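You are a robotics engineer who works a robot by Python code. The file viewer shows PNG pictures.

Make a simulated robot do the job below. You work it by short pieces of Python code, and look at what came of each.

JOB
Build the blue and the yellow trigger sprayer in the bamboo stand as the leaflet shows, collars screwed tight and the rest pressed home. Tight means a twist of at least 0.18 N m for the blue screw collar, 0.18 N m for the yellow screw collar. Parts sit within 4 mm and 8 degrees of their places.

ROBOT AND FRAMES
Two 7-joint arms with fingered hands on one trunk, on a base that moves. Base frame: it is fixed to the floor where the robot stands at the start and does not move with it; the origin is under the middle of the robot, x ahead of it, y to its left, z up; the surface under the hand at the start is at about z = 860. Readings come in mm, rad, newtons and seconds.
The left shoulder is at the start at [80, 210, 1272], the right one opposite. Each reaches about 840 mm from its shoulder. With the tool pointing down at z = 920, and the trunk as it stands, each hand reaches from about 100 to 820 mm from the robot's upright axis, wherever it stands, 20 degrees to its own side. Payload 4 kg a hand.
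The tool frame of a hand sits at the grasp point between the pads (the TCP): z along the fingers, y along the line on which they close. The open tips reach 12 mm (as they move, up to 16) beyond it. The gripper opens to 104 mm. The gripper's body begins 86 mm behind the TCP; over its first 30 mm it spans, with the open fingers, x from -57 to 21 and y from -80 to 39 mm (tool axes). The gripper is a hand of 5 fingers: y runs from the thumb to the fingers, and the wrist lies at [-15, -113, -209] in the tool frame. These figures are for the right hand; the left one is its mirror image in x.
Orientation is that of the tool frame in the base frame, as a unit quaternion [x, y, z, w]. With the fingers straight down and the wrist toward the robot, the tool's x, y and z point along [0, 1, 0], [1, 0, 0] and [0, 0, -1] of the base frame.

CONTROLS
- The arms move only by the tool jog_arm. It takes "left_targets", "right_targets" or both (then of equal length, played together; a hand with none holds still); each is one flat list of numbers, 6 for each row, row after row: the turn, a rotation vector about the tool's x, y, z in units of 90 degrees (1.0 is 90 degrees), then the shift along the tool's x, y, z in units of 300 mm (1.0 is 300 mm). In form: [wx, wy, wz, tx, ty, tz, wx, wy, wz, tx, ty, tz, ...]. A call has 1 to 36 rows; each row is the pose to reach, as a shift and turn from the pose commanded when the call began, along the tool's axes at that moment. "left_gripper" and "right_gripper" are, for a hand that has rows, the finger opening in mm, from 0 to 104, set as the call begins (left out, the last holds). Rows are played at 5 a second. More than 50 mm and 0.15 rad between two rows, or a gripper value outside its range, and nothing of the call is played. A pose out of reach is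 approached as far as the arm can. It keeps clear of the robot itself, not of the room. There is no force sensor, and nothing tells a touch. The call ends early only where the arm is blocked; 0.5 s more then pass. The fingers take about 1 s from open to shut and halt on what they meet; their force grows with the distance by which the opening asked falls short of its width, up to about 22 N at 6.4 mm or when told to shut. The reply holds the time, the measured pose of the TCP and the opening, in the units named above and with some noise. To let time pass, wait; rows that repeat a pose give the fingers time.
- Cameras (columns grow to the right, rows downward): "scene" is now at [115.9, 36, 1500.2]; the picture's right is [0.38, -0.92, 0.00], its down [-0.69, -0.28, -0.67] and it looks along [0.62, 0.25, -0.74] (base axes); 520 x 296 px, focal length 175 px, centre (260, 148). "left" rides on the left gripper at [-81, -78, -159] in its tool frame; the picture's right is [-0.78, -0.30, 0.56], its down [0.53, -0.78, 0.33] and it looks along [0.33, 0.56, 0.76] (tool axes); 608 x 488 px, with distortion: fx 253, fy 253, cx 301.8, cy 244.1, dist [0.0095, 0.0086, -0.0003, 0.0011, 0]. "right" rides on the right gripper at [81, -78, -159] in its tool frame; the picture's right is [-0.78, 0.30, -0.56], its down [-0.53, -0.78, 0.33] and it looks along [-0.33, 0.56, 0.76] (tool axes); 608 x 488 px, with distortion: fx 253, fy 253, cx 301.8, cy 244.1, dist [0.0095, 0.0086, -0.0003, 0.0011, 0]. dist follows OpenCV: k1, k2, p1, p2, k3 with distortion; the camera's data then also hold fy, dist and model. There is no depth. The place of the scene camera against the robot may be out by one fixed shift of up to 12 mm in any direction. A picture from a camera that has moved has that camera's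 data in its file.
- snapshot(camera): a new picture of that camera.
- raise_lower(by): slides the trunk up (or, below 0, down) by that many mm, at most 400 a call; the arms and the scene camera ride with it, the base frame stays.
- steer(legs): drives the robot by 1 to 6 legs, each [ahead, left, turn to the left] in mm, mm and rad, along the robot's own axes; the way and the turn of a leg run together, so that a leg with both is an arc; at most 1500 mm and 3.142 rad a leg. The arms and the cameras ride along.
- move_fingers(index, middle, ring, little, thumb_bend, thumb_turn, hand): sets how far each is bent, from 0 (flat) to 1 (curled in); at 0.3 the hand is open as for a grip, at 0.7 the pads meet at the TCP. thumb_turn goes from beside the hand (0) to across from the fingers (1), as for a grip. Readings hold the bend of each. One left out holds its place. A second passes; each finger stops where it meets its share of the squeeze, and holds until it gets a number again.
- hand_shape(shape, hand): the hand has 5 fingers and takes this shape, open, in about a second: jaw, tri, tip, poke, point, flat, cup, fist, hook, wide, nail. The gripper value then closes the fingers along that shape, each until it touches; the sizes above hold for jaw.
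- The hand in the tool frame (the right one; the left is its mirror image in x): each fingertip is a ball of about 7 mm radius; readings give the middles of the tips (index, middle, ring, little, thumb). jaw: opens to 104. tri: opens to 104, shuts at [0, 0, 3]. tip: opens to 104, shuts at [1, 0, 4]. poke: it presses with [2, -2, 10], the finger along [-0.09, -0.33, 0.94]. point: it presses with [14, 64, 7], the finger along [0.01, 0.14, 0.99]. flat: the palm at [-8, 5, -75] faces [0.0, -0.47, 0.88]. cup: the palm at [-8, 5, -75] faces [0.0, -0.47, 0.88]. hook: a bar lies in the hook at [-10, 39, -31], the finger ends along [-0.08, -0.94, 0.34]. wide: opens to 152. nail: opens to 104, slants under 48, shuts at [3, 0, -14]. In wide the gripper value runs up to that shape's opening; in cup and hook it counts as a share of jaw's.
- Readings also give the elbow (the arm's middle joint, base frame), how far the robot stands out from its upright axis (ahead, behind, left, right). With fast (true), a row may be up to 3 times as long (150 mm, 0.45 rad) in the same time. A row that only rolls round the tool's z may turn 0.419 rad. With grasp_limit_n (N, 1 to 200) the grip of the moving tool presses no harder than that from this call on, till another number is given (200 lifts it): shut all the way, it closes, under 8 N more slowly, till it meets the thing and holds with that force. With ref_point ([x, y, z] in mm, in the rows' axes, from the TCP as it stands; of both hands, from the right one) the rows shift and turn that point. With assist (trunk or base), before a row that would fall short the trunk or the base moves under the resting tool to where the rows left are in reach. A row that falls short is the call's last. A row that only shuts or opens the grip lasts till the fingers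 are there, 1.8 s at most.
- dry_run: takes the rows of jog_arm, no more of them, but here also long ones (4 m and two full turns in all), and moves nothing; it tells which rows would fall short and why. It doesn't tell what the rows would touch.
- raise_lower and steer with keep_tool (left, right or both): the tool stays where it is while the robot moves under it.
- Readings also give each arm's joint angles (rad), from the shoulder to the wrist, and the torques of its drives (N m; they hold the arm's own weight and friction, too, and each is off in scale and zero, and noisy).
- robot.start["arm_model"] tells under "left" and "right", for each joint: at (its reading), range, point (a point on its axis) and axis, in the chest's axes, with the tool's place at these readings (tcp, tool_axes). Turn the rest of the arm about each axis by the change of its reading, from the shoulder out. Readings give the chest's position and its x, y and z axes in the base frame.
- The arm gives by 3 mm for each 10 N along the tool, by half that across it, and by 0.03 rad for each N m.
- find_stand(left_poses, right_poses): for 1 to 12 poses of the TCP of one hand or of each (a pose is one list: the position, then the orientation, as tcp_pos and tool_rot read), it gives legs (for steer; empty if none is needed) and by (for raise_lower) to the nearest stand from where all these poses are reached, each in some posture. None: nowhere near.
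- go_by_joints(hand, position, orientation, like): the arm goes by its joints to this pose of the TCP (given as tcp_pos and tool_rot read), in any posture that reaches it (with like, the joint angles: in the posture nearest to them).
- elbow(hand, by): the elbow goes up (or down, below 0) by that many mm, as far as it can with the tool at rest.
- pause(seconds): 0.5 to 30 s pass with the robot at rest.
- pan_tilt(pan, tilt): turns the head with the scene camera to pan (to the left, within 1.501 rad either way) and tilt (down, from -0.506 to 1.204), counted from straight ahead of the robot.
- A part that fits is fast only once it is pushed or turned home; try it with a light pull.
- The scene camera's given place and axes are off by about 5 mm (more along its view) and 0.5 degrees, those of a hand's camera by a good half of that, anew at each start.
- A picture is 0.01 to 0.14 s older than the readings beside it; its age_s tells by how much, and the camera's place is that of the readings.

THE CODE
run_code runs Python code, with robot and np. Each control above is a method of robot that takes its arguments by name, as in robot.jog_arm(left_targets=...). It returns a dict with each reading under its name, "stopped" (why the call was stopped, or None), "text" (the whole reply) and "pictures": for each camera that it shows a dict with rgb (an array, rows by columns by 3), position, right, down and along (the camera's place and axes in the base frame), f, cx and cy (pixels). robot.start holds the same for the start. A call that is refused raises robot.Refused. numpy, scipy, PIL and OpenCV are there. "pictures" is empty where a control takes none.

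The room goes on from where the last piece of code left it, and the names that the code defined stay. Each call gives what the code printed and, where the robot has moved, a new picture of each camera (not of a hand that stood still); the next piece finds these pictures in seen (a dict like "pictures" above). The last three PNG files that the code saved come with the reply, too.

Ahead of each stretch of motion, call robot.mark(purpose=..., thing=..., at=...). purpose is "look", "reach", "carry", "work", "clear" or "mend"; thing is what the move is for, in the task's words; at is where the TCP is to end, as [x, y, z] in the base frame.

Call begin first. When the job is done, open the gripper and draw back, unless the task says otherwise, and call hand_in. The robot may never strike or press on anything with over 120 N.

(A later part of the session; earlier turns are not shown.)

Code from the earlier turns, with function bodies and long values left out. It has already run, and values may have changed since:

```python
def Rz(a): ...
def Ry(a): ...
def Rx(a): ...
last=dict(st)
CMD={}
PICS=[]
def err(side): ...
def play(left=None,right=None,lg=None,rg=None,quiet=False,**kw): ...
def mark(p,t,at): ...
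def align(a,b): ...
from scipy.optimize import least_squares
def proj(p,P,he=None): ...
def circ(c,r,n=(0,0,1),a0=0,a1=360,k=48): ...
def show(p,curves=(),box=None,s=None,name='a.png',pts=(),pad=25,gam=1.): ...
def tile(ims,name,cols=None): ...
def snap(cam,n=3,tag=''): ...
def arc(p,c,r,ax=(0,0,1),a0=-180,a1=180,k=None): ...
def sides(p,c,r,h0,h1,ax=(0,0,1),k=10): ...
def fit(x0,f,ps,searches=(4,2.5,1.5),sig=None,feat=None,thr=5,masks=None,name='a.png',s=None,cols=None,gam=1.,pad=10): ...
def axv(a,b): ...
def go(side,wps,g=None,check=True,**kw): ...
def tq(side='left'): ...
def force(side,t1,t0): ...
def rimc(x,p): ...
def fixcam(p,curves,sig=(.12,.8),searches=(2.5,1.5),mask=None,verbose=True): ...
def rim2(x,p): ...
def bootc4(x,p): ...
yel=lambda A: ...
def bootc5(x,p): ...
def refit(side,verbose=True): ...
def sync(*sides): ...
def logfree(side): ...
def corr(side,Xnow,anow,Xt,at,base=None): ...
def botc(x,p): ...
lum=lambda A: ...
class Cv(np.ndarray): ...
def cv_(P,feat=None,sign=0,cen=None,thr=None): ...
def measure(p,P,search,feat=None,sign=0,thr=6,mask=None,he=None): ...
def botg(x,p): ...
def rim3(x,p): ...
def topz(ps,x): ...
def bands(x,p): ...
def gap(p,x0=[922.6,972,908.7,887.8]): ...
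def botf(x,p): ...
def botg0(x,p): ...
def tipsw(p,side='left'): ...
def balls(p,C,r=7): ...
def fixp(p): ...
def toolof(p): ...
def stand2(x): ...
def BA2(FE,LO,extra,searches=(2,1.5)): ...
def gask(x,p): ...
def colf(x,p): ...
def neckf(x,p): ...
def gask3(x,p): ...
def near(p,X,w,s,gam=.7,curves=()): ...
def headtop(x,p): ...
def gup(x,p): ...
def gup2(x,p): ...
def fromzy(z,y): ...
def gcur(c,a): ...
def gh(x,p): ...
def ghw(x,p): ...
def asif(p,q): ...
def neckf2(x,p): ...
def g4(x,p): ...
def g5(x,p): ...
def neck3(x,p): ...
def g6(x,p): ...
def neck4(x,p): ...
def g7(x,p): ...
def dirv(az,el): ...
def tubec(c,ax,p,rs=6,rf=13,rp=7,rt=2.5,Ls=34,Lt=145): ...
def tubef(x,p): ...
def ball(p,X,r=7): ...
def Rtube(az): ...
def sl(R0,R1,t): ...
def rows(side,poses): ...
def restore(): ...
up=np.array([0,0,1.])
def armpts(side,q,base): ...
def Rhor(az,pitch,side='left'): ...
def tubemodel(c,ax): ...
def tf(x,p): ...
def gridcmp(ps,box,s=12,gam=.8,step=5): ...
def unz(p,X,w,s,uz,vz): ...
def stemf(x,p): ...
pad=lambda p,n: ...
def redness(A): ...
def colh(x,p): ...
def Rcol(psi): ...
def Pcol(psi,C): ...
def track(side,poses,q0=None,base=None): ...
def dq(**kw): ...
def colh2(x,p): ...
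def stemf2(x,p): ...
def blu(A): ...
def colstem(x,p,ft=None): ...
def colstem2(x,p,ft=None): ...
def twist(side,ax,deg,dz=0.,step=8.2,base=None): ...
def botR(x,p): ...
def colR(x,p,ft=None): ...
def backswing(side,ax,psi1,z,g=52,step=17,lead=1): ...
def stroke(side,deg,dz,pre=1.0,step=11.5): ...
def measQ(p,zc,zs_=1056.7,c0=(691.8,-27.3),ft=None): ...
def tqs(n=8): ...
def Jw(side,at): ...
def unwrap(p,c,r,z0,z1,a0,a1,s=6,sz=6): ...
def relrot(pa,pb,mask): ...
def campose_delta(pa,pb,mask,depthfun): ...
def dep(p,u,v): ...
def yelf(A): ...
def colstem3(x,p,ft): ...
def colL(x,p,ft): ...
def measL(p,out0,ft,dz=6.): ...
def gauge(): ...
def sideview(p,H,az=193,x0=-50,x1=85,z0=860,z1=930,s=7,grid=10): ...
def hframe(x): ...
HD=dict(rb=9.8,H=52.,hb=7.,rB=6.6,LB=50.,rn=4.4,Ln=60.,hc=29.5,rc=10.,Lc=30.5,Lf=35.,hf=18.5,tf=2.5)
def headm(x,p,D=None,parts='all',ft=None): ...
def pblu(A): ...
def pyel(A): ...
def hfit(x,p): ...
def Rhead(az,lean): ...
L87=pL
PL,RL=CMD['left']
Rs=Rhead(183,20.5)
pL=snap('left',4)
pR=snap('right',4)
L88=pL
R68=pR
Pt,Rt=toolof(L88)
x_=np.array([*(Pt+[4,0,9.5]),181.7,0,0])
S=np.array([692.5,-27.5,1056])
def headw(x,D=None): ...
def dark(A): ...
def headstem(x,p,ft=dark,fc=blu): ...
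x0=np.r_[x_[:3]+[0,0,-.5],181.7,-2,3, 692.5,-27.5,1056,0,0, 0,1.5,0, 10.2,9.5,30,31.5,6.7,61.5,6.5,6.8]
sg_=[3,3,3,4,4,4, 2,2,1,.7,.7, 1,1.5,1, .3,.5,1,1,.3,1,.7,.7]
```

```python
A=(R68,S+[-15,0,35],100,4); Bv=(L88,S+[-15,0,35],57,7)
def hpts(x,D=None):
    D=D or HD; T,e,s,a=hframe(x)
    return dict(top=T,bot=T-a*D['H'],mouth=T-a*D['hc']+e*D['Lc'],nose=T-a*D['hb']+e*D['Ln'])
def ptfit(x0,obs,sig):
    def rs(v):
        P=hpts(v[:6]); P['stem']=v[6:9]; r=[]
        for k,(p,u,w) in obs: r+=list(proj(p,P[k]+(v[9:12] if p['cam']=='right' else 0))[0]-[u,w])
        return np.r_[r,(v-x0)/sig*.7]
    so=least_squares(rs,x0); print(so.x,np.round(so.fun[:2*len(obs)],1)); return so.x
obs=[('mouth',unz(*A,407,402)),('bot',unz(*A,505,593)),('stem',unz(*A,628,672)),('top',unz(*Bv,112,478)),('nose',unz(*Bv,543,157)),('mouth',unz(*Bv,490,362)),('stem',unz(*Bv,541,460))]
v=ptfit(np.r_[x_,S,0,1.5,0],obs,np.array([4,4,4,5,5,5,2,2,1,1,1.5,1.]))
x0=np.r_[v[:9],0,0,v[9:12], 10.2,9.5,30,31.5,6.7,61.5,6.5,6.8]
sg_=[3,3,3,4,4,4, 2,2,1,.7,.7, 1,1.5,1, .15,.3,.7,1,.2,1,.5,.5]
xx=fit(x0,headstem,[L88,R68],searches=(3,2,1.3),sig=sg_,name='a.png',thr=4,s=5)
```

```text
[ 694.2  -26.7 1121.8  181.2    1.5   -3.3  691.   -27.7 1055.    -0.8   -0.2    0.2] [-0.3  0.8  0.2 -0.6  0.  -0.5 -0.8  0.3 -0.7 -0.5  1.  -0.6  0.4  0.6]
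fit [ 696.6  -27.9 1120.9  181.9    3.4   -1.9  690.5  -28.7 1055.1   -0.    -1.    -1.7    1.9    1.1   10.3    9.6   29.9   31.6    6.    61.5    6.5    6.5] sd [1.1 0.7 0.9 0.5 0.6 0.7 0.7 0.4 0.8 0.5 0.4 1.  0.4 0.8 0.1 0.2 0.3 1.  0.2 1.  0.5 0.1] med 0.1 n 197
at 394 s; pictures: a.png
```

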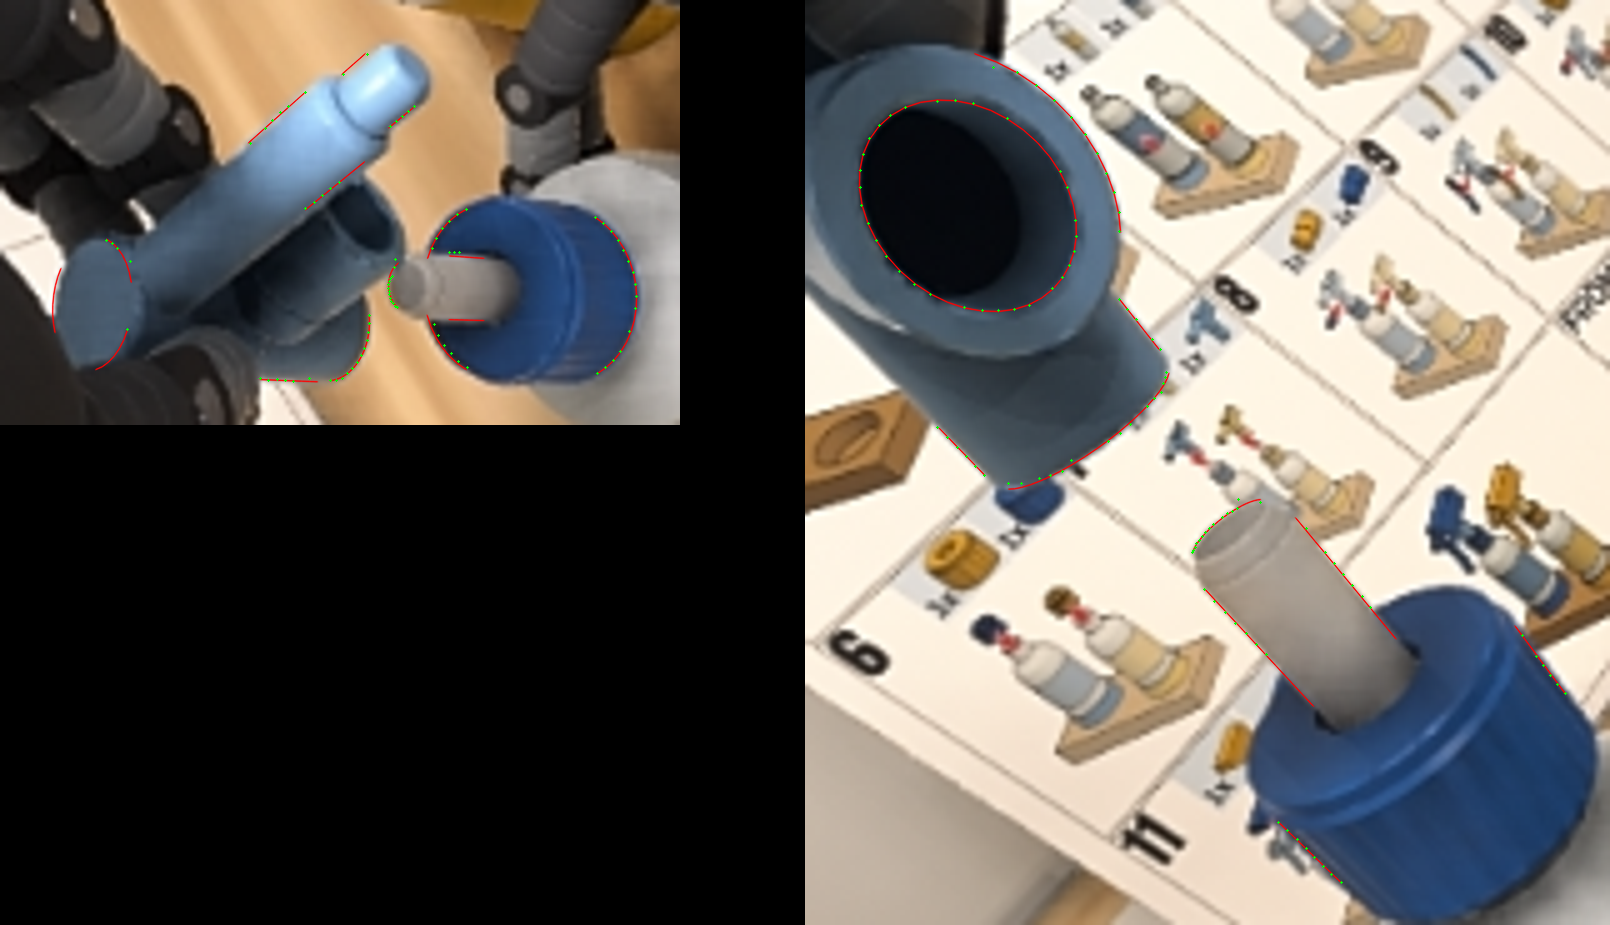

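```python
def ring(c,r,s,a,t0,t1,k=14): t_=np.radians(np.linspace(t0,t1,k)); return c+r*(np.outer(np.cos(t_),s)+np.outer(np.sin(t_),a))
D_=dict(HD); D_.update(zip(['rb','rc','hc','Lc','rB','Ln','hb'],xx[14:21]))
tile([show(R68,headw(np.r_[xx[:3]+xx[11:14],xx[3:6]],D_),box=(0,0,260,230),s=4,name=None,gam=.7),near(L88,S+[-15,0,40],57,8,curves=headw(xx[:6],D_))],'a.png')
print(hpts(xx[:6],D_), hpts(v[:6]))
```

```text
{'top': array([ 696.6,  -27.9, 1120.9]), 'bot': array([ 699.7,  -26.1, 1069. ]), 'mouth': array([ 666.8,  -27.9, 1089.2]), 'nose': array([ 635.7,  -29.8, 1110.7])} {'top': array([ 694.2,  -26.7, 1121.8]), 'bot': array([ 695.5,  -23.7, 1069.9]), 'mouth': array([ 663.5,  -25.6, 1091.1]), 'nose': array([ 632.9,  -27.6, 1113.8])}
at 394 s; pictures: none, as the robot has not moved
```

View /workdir/runs/start0/a.png

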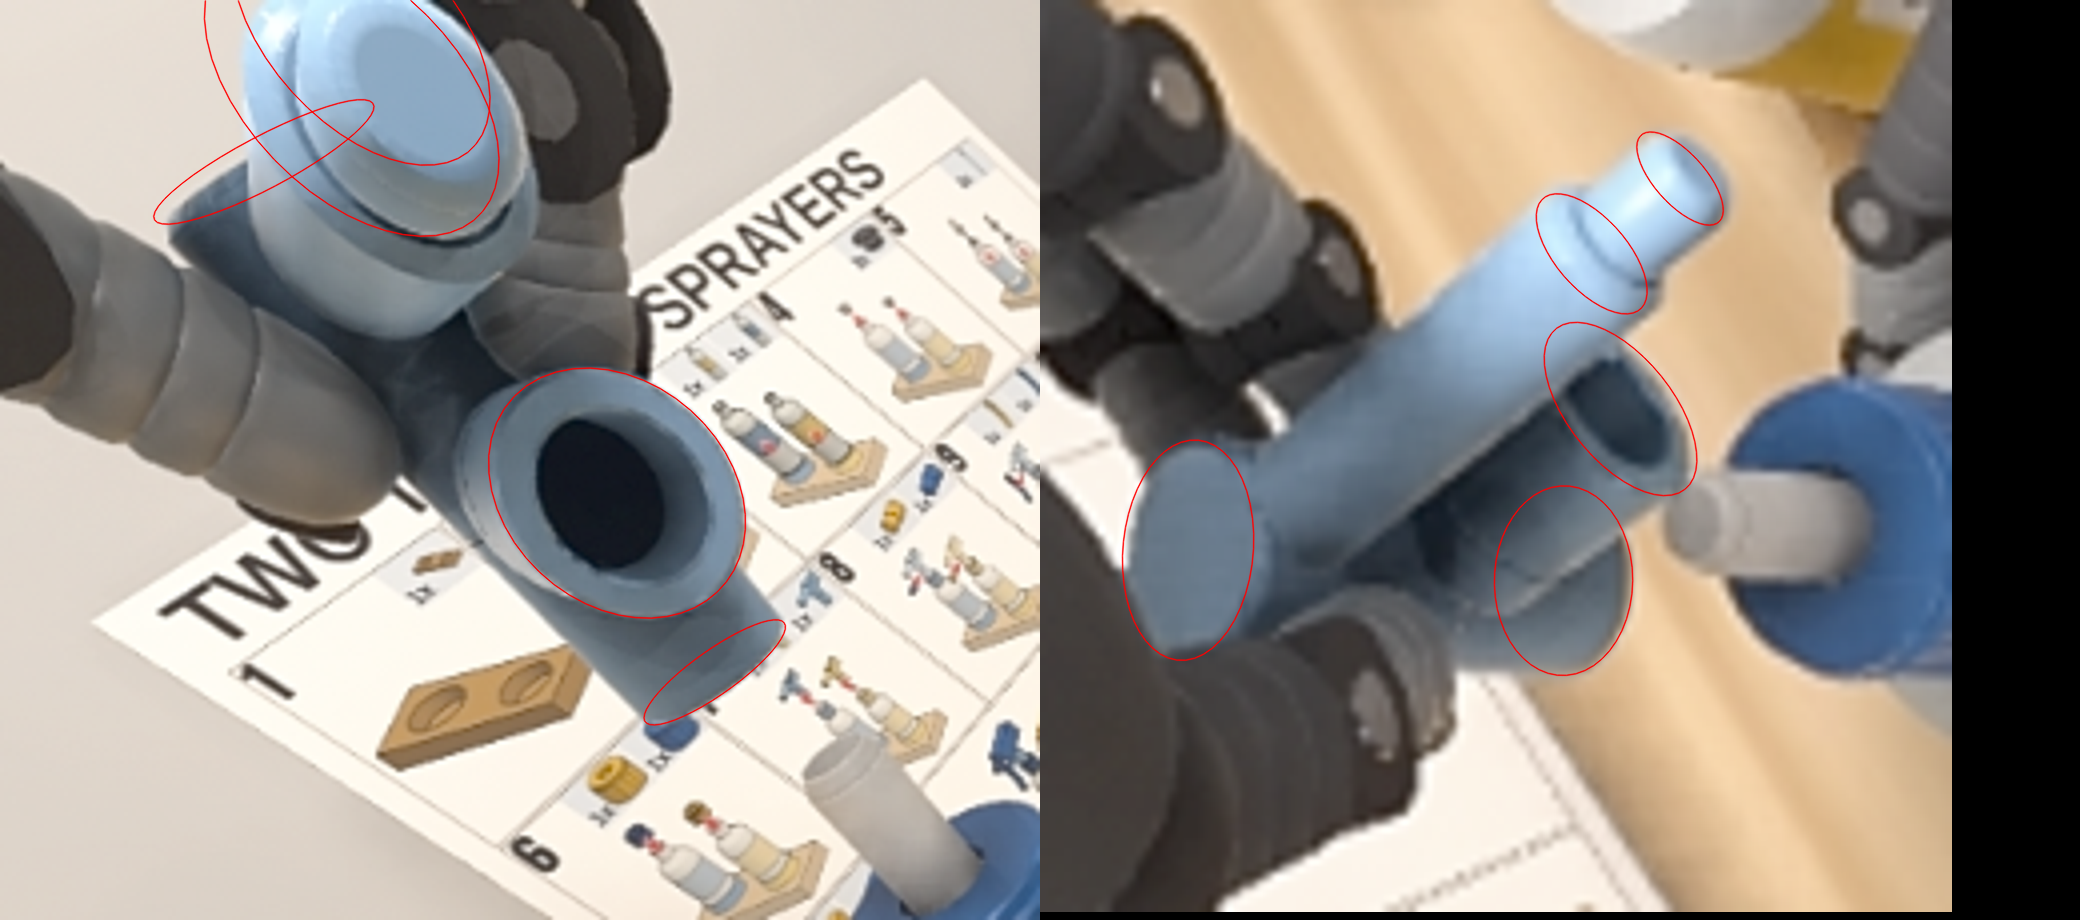

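```python
KS=['rb','H','hb','rB','LB','rn','Ln','hc','rc','Lc']
def headfront(T,e,s,a,D,p,ft,ft2):
    "curves for a close view from the front (right camera)"
    B=T-a*D['hb']; C=T-a*D['hc']; Bo=T-a*D['H']
    o=[cv_(q,ft,-1,T-a*47) for q in sides(p,T,D['rb'],-D['H']+1.5,-D['H']+7,a,k=6)]
    o+=[cv_(arc(p,Bo,D['rb']-.3,a,a0=-70,a1=70),ft,-1,T-a*45),cv_(circ(C+e*D['Lc'],6.5,e,k=40),lum,1,C+e*D['Lc']),cv_(ring(C+e*(D['Lc']-.3),D['rc'],s,a,-40,45),ft,-1,C+e*D['Lc'])]
    o+=[cv_(ring(B+e*(D['LB']-.8),D['rB'],s,a,130,200,10),ft2,-1,B+e*D['LB']),cv_(ring(B+e*(D['LB']-.8),D['rB'],s,a,-60,10,10),ft2,-1,B+e*D['LB']),cv_(ring(B+e*(D['Ln']-1.2),D['rn'],s,a,-130,-30,12),lum,-1,B+e*D['Ln'])]
    o+=[cv_(sides(p,T,D['rb'],-9,-1.5,a,k=6)[0 if (sides(p,T,D['rb'],-9,-1.5,a,k=6)[0][0]-T)@s<0 else 1],ft,-1,T-a*5),cv_(ring(T,D['rb']-.2,s,e,140,185,6),ft,-1,T-a*8)]
    return o
def grand(x,p):
    D=dict(HD); D.update(zip(KS,x[14:24]))
    if p.get('_h'): return headm(x[24:30],p,D,ft=pblu)
    o_=np.array(x[11:14]) if p['cam']=='right' else np.zeros(3)
    T,e,s,a=hframe(np.r_[x[:3]+o_,x[3:6]]); B=T-a*D['hb']; C=T-a*D['hc']; Bo=T-a*D['H']
    S=np.array(x[6:9])+o_; b=axv(x[9],x[10]); Ct=S-b*23
    if p['cam']=='right':
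        o=headfront(T,e,s,a,D,p,dark,pblu)
        o+=[cv_(q,lum,1,S-b*12) for q in sides(p,S,5.8,-20,-3,b,k=12)]+[cv_(arc(p,S,4.6,b,a0=110,a1=250),lum,1,S-b*3)]+[cv_(q,blu,-1,Ct-b*10) for q in sides(p,Ct,17.2,-15,-4,b,k=8)]
    else:
        bl=lambda A:np.asarray(A,float)[...,2]-np.asarray(A,float)[...,0]
        o=[cv_(q,bl,-1,B+e*40) for q in sides(p,B,D['rB'],37,D['LB']-2,e,k=8)]+[cv_(q,bl,-1,B+e*55) for q in sides(p,B,D['rn'],D['LB']+4,D['Ln']-2,e,k=5)]
        o+=[cv_(ring(B+e*(D['Ln']-.5),D['rn']-.6,s,a,-60,40,8),bl,-1,B+e*50),cv_(ring(C+e*(D['Lc']-.3),D['rc'],s,a,-110,-10,10),bl,-1,C+e*20)]
        o+=[cv_(arc(p,T,D['rb']-.3,a,a0=-75,a1=-20),lum,-1,T),cv_(arc(p,T,D['rb']-.3,a,a0=20,a1=75),lum,-1,T),cv_(arc(p,T,D['rb']-.3,a,a0=150,a1=210),bl,-1,T)]
        o+=[cv_(arc(p,Bo,D['rb']-.2,a,a0=-80,a1=10),dark,-1,T-a*45),cv_(sides(p,T,D['rb'],-49,-36,a,k=8)[1],dark,-1,T-a*43)]
        o+=[cv_(q,blu,1,S-b*12) for q in sides(p,S,5.8,-21,-11,b,k=8)]+[cv_(arc(p,S,4.6,b,a0=120,a1=240),lum,1,S-b*3)]
        o+=[cv_(arc(p,Ct,16.3,b,a0=110,a1=160),blu,-1,Ct),cv_(arc(p,Ct,16.3,b,a0=200,a1=250),blu,-1,Ct),cv_(arc(p,Ct-b*21.3,17.3,b,a0=-60,a1=60),blu,-1,Ct-b*10)]
    return o
x0=np.r_[xx[:2],1119.7,181.7,3.6,-2.2,xx[6:14],10.2,50.8,7.3,6.6,51,4.6,61.5,28.7,9.6,31.5, 588.6,528,916.7,193.4,3.5,0]
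sg_=[3,3,3,4,4,4, 2,2,1,.7,.7, 1,1.5,1, .4,1.5,1.5,.4,1.5,.4,1.5,1.5,.4,1.5, 3,3,2,2,2,1]
pp_=[L88,R68]+[dict(PICS[i],_h='b') for i in (87,85)]
xg=fit(x0,grand,pp_,searches=(5,3,2,1.3),sig=sg_,name='b.png',thr=4)
Dg=dict(HD); Dg.update(zip(KS,xg[14:24])); print({k:round(float(Dg[k]),1) for k in KS}); print(hpts(xg[:6],Dg),xg[6:9])
```

```text
fit [ 695.   -28.6 1120.3  181.6    5.4   -2.6  690.2  -28.9 1055.3   -0.2   -1.2   -1.2    2.     0.9   10.3   51.2    6.     6.5   51.4    4.5   61.    28.1    9.6   31.3
  589.6  518.5  920.6  190.5    3.7   -4.7] sd [0.7 0.4 0.6 0.2 0.4 0.3 0.6 0.4 0.7 0.7 0.4 0.6 0.3 0.6 0.1 0.3 0.3 0.1 0.8 0.1 0.5 0.2 0.1 0.4 0.4 1.9 0.7 1.7 0.5 0.9] med 0.13 n 358
{'rb': 10.3, 'H': 51.2, 'hb': 6.0, 'rB': 6.5, 'LB': 51.4, 'rn': 4.5, 'Ln': 61.0, 'hc': 28.1, 'rc': 9.6, 'Lc': 31.3}
{'top': array([ 695. ,  -28.6, 1120.3]), 'bot': array([ 699.8,  -26.2, 1069.4]), 'mouth': array([ 666.5,  -28.1, 1089.4]), 'nose': array([ 634.9,  -30. , 1108.6])} [ 690.2  -28.9 1055.3]
at 394 s; pictures: b.png
```

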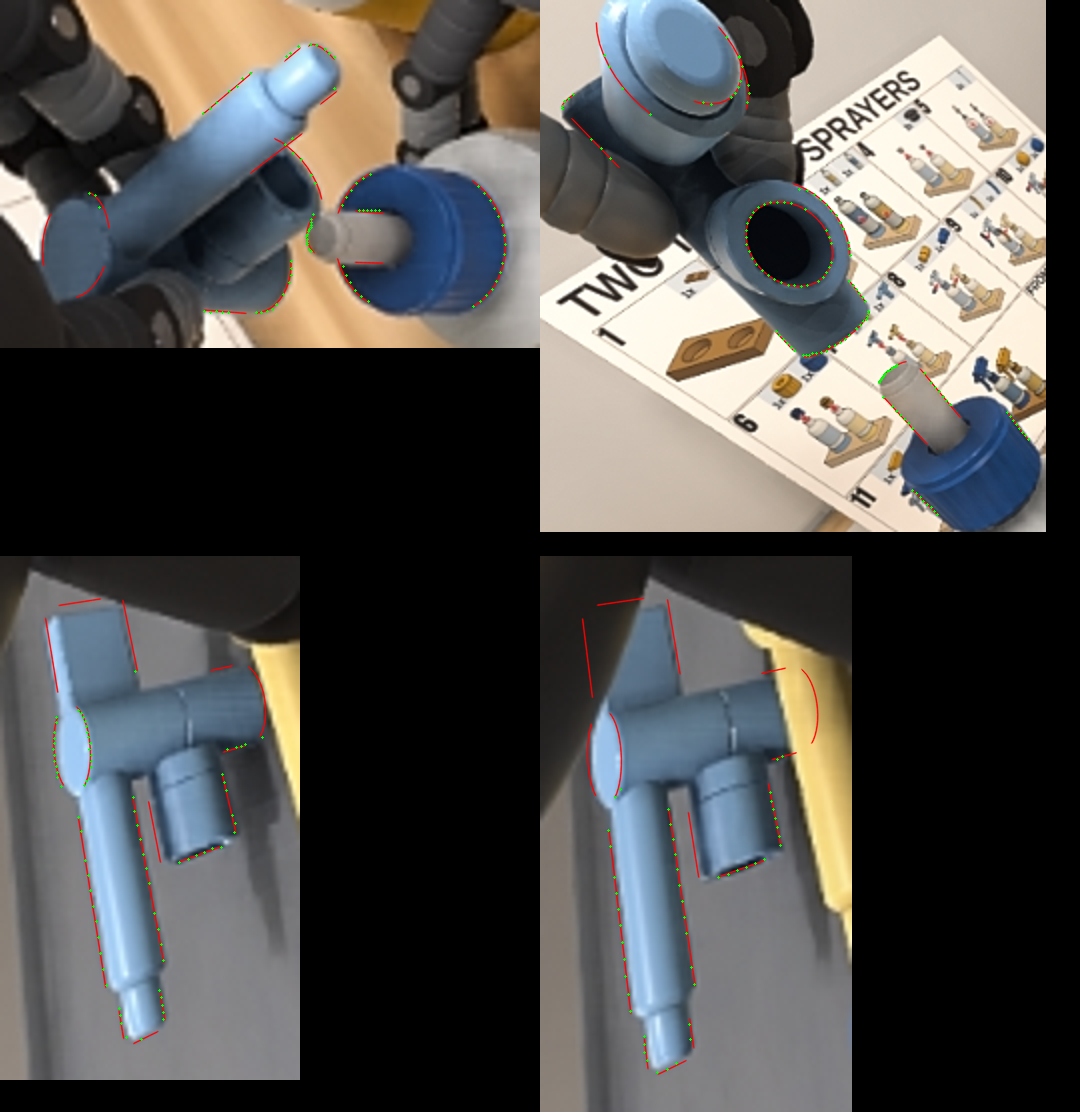

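```python
HD.update({k:float(Dg[k]) for k in KS})
def corrR(side,Xnow,Qnow,Xt,Qt,base=None):
    P,R=base or CMD[side]; Rr=Qt@Qnow.T; return np.array(Xt,float)+Rr@(P-np.array(Xnow,float)),Rr@R
def hQ(x): return Rz(x[3])@Ry(x[4])@Rx(x[5])
Sx=xg[6:9].copy(); Pt,Rt=toolof(L88)
base_=((CMD['left'][0]+Pt)/2,CMD['left'][1])
Qt=align(up,axv(0,-.5))@Rz(181.7)
P1,R1=corrR('left',hpts(xg[:6])['bot'],hQ(xg[:6]),Sx+[0,0,4.5],Qt,base=base_)
print(P1)
tl=tq('left')
go('left',[(P1+[0,0,4],R1,4),(P1,R1,3)],blend=0)
pL=snap('left',4); pR=snap('right',4); L89=pL; R69=pR
def grand2(x,p): return grand(np.r_[x,[HD[k] for k in KS]],p)
x0=np.r_[Sx+[0,-.4,4.5+HD['H']],181.7,0,-.5,xg[6:14]]
x2=fit(x0,grand2,[pL,pR],searches=(4,2.5,1.3),sig=[2,2,2,2,2,2,1,1,1,.5,.5,.7,.7,.7],name='b.png',thr=4,s=4)
print(hpts(x2[:6])['bot']-x2[6:9])
```

```text
[ 685.3  -28.6 1102. ]
left at [ 684.4  -27.8 1101.2] err [-0.9  0.8 -0.8] [-0.2 -0.1  0. ] open 12.6
fit [ 689.7  -28.5 1111.4  181.9    0.    -0.5  690.   -28.2 1055.4   -0.5   -1.2   -1.2    1.3    0.9] sd [0.4 0.3 0.4 0.2 0.1 0.3 0.8 0.3 0.5 1.4 0.3 0.4 0.2 0.4] med 0.14 n 213
[-0.3  0.1  4.8]
at 395 s; pictures: scene, left, b.png
```

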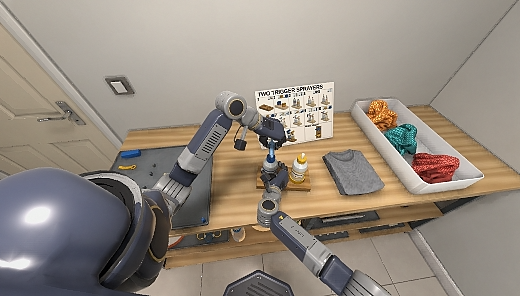

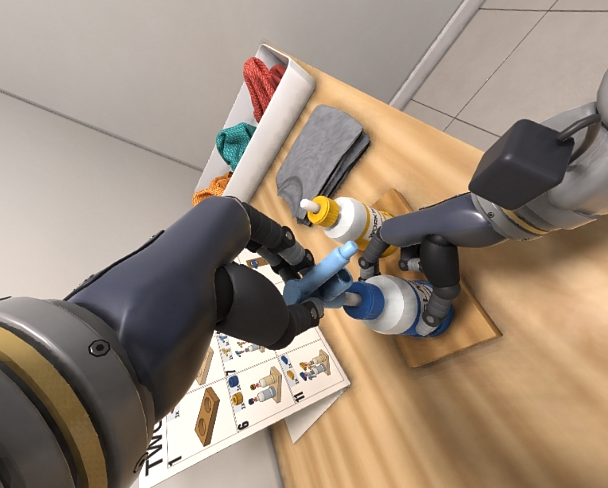

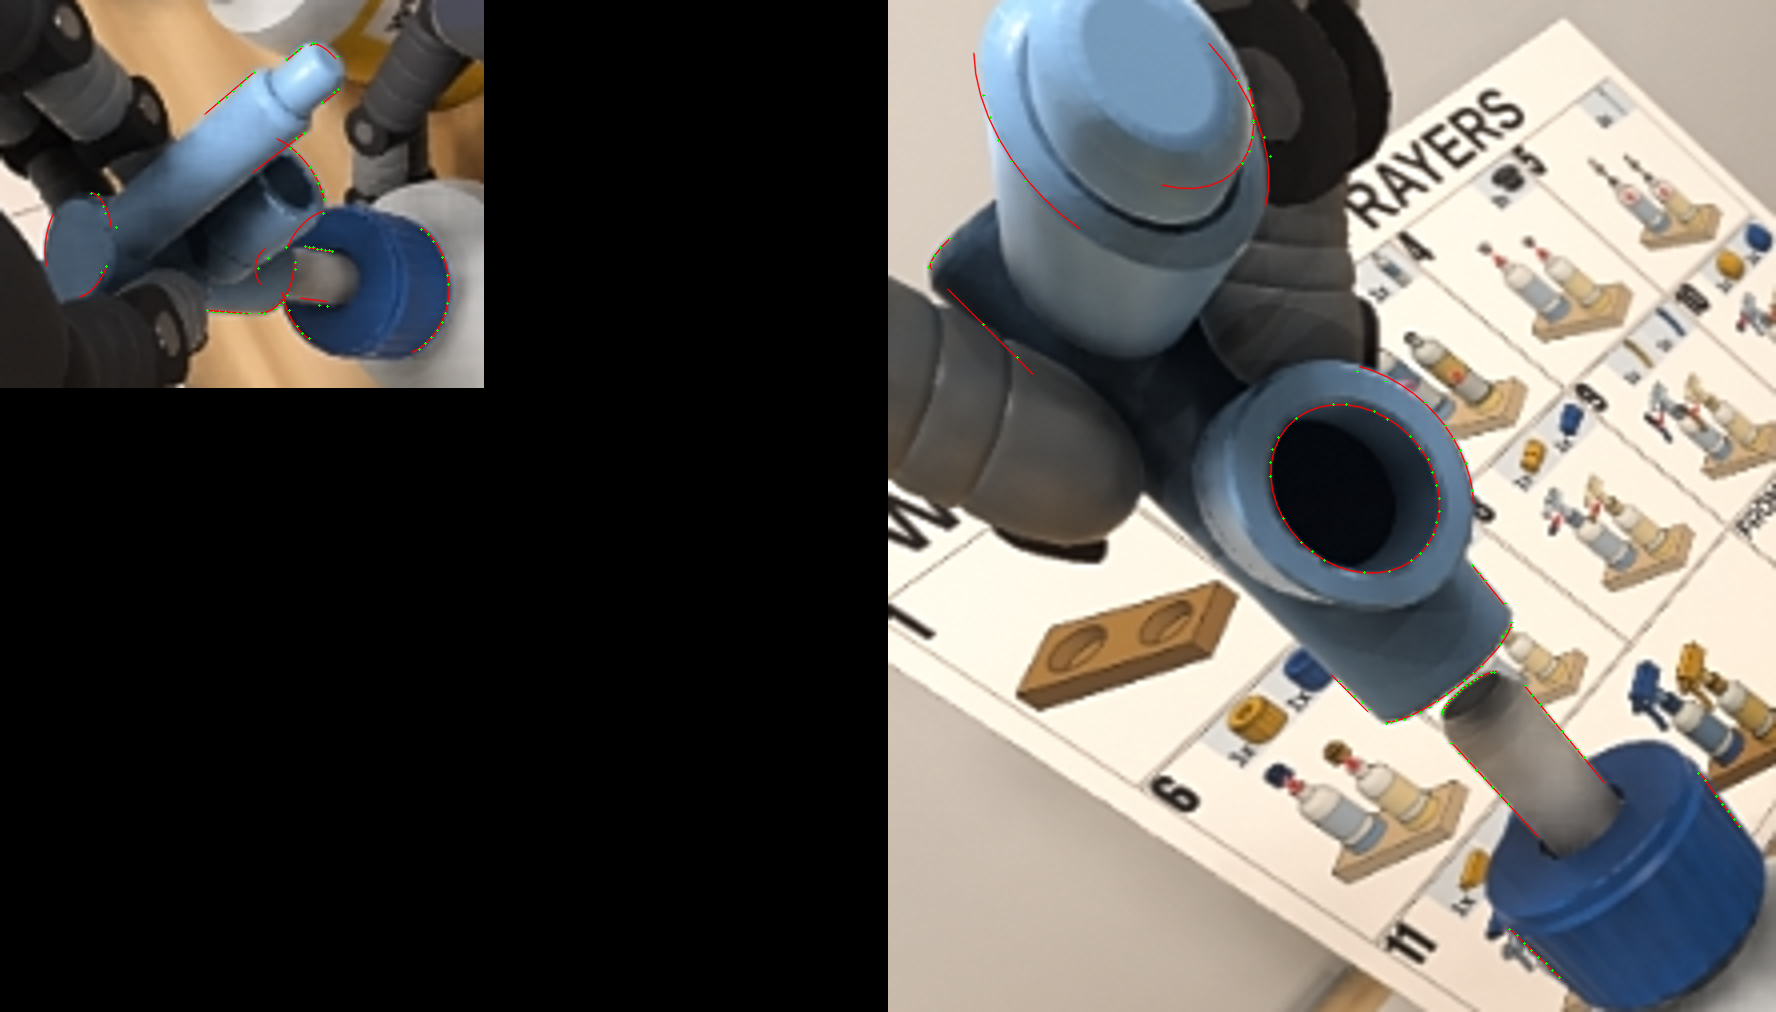

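```python
P_,R_=CMD['left']; P_=P_+[0.1,0.1,0]
tl=tq('left')
play(left=[(P_+[0,0,-z],R_) for z in (2,5,8,11.5,15,18)])
F=force('left',tq('left'),tl); print(F)
pL=snap('left',3); pR=snap('right',3)
if abs(F[2])<6:
    play(left=[(P_+[0,0,-z],R_) for z in (21,24,26.5,28.5,30)])
    print(force('left',tq('left'),tl))
    pL=snap('left',3); pR2=snap('right',3)
    tile([near(pR,S+[-15,0,5],100,4),near(pR2,S+[-15,0,5],100,4)],'a.png')
else: tile([near(pR,S+[-15,0,5],100,4),near(pL,S,57,7)],'a.png')
```

```text
left at [ 685.   -27.8 1082.9] err [-0.4  0.7 -1.1] [-0.1 -0.   0.1] open 12.5
[-0.9  1.4  2.3]
left at [ 685.5  -29.5 1074. ] err [ 0.1 -1.   2. ] [-0.  -0.1  0.1] open 13.2
[-0.7 -1.6 -3. ]
at 398 s; pictures: scene, left, a.png
```

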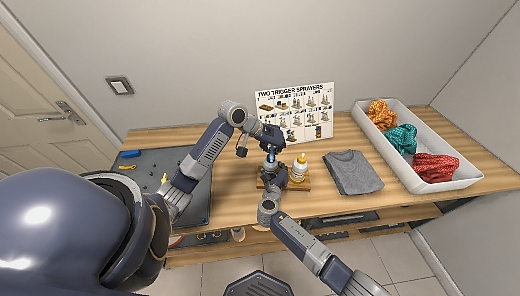

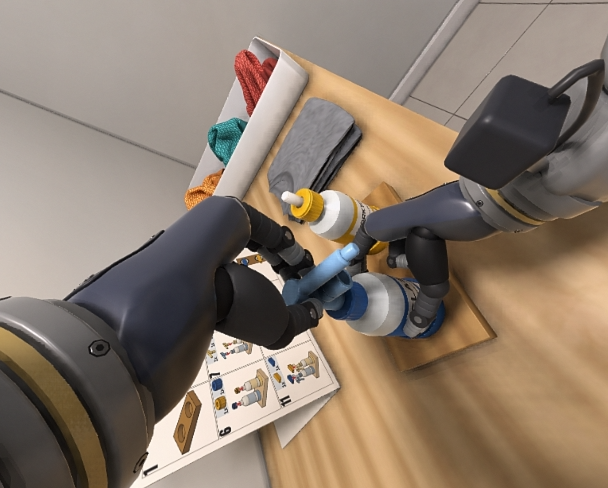

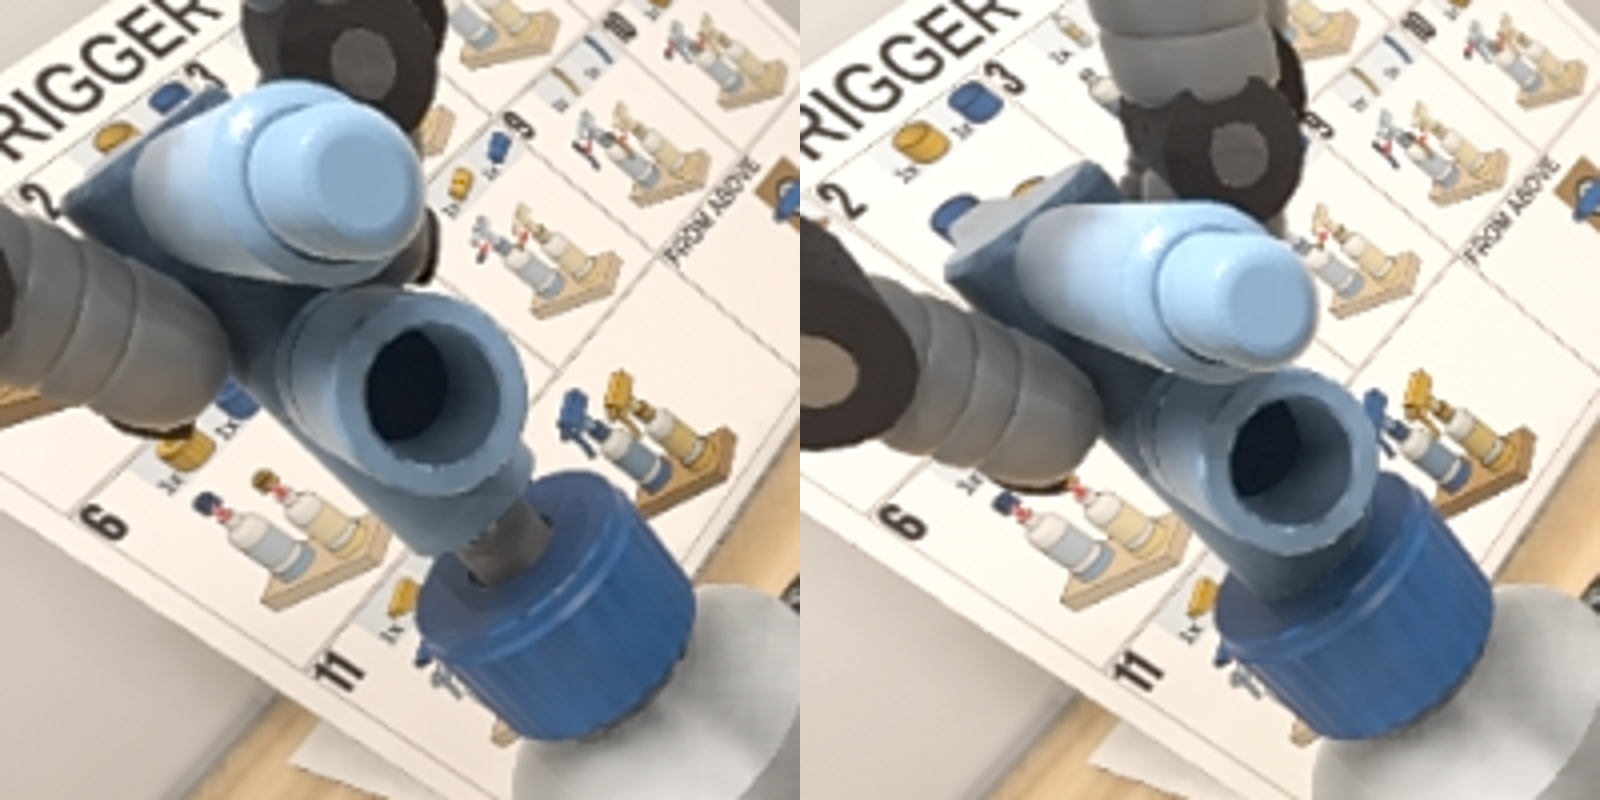

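```python
Ra=pR2
P_,R_=CMD['left']
mark('work','blue head',P_+[0,0,-5])
play(left=[(P_+[0,0,-z],R_) for z in (2,4,6,6.5)],grasp_limit_n=200)
print(force('left',tq('left'),tl),last['left_fingertips'])
Rb=snap('right',4)
play(left=[(P_+[0,0,z],R_) for z in (-2,1,3.5,4.5)])
print(force('left',tq('left'),tl),last['left_fingertips'])
Rc_=snap('right',4)
tile(gridcmp([Ra,Rb,Rc_],(130,100,300,280),s=4,gam=.6,step=10),'a.png')
```

```text
left at [ 685.6  -28.4 1072.5] err [0.2 0.1 7. ] [-0.3 -0.5  0.1] open 11.3
[  0.8  -4.8 -17.1] [[-8.0, 7.2, 3.4], [8.4, 12.6, 3.0], [25.2, -3.8, -66.3], [36.4, -5.0, -70.9], [1.1, -14.6, 1.8]]
left at [ 686.3  -28.2 1076.3] err [ 0.9  0.3 -0.2] [-0.   0.1 -0.1] open 11.1
[-0.7  0.6  5.1] [[-9.1, 8.1, 4.5], [9.5, 12.7, 2.8], [25.2, -3.8, -66.3], [36.4, -5.0, -70.9], [0.1, -14.9, 2.2]]
at 401 s; pictures: scene
```

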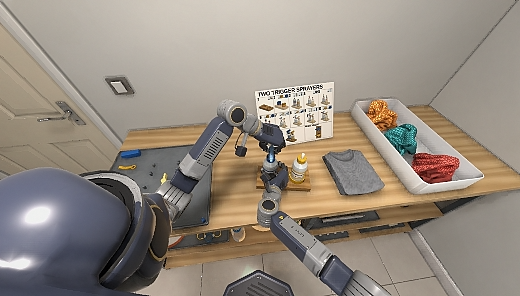

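View /workdir/runs/start0/a.png

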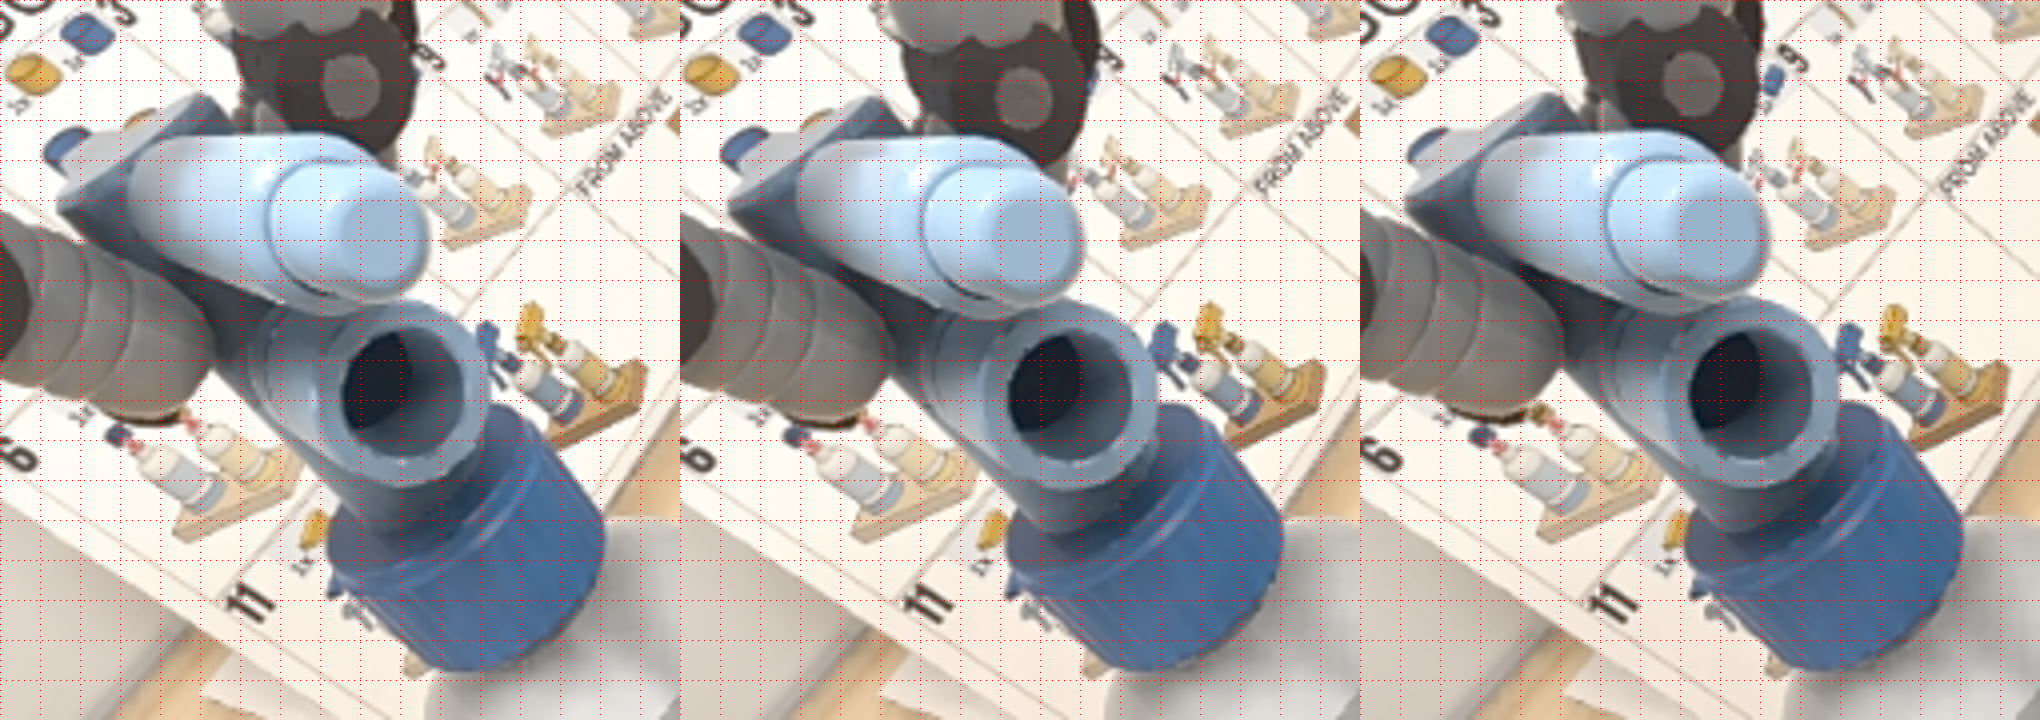

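```python
play(left=[(P_+[0,0,z],R_) for z in (6,7.5)])
print(force('left',tq('left'),tl),last['left_fingertips'],err('right'))
Rd=snap('right',4); Ld=snap('left',4)
tile(gridcmp([Ra,Rd],(130,100,300,280),s=5,gam=.6,step=10),'a.png')
```

```text
left at [ 684.7  -27.4 1077.2] err [-0.7  1.1 -2.3] [-0.   0.1 -0.1] open 11.4
[-1.7 -1.1  8.7] [[-7.9, 7.8, 2.7], [8.2, 13.3, 3.4], [25.2, -3.8, -66.3], [36.4, -5.0, -70.9], [0.1, -14.9, 2.2]] (array([0.1, 0.8, 2.5]), array([-0.1, -0.2, -0. ]))
at 401 s; pictures: scene, a.png
```

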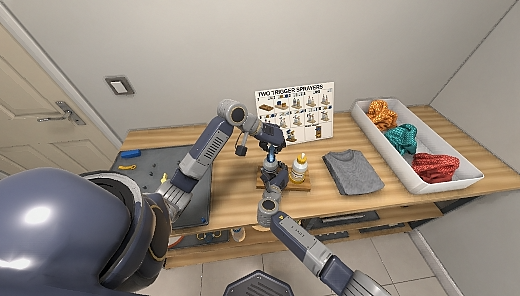

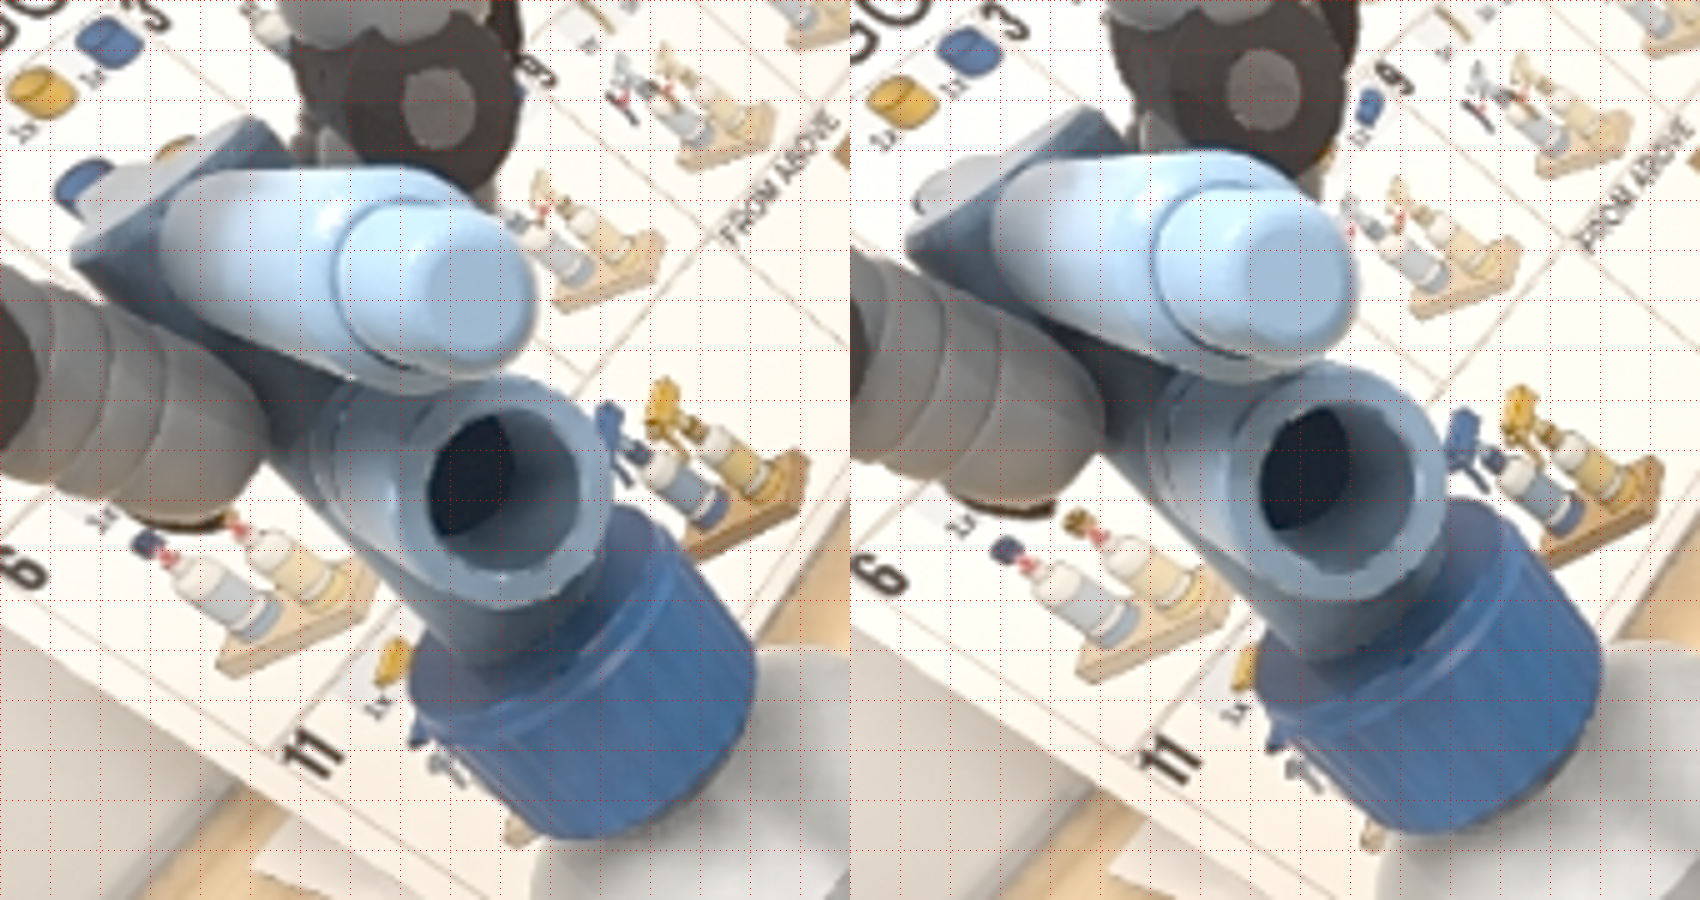

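```python
play(left=[(P_+[0,0,z],R_) for z in (4,1,-1)])
print(force('left',tq('left'),tl),err('right'))
Le=snap('left',4); Re=snap('right',4)
tile(gridcmp([Ld,Le],(390,270,510,380),s=7,gam=.8,step=10)+gridcmp([Rd,Re],(280,330,400,440),s=7,gam=.6,step=10),'a.png',2)
```

```text
left at [ 686.7  -28.1 1073.8] err [1.3 0.4 2.8] [-0.  -0.1  0.1] open 11.8
[ 0.7 -2.5 -3.6] (array([-0.1,  0.3, -0.6]), array([-0.1, -0. , -0. ]))
at 402 s; pictures: scene, left, a.png
```

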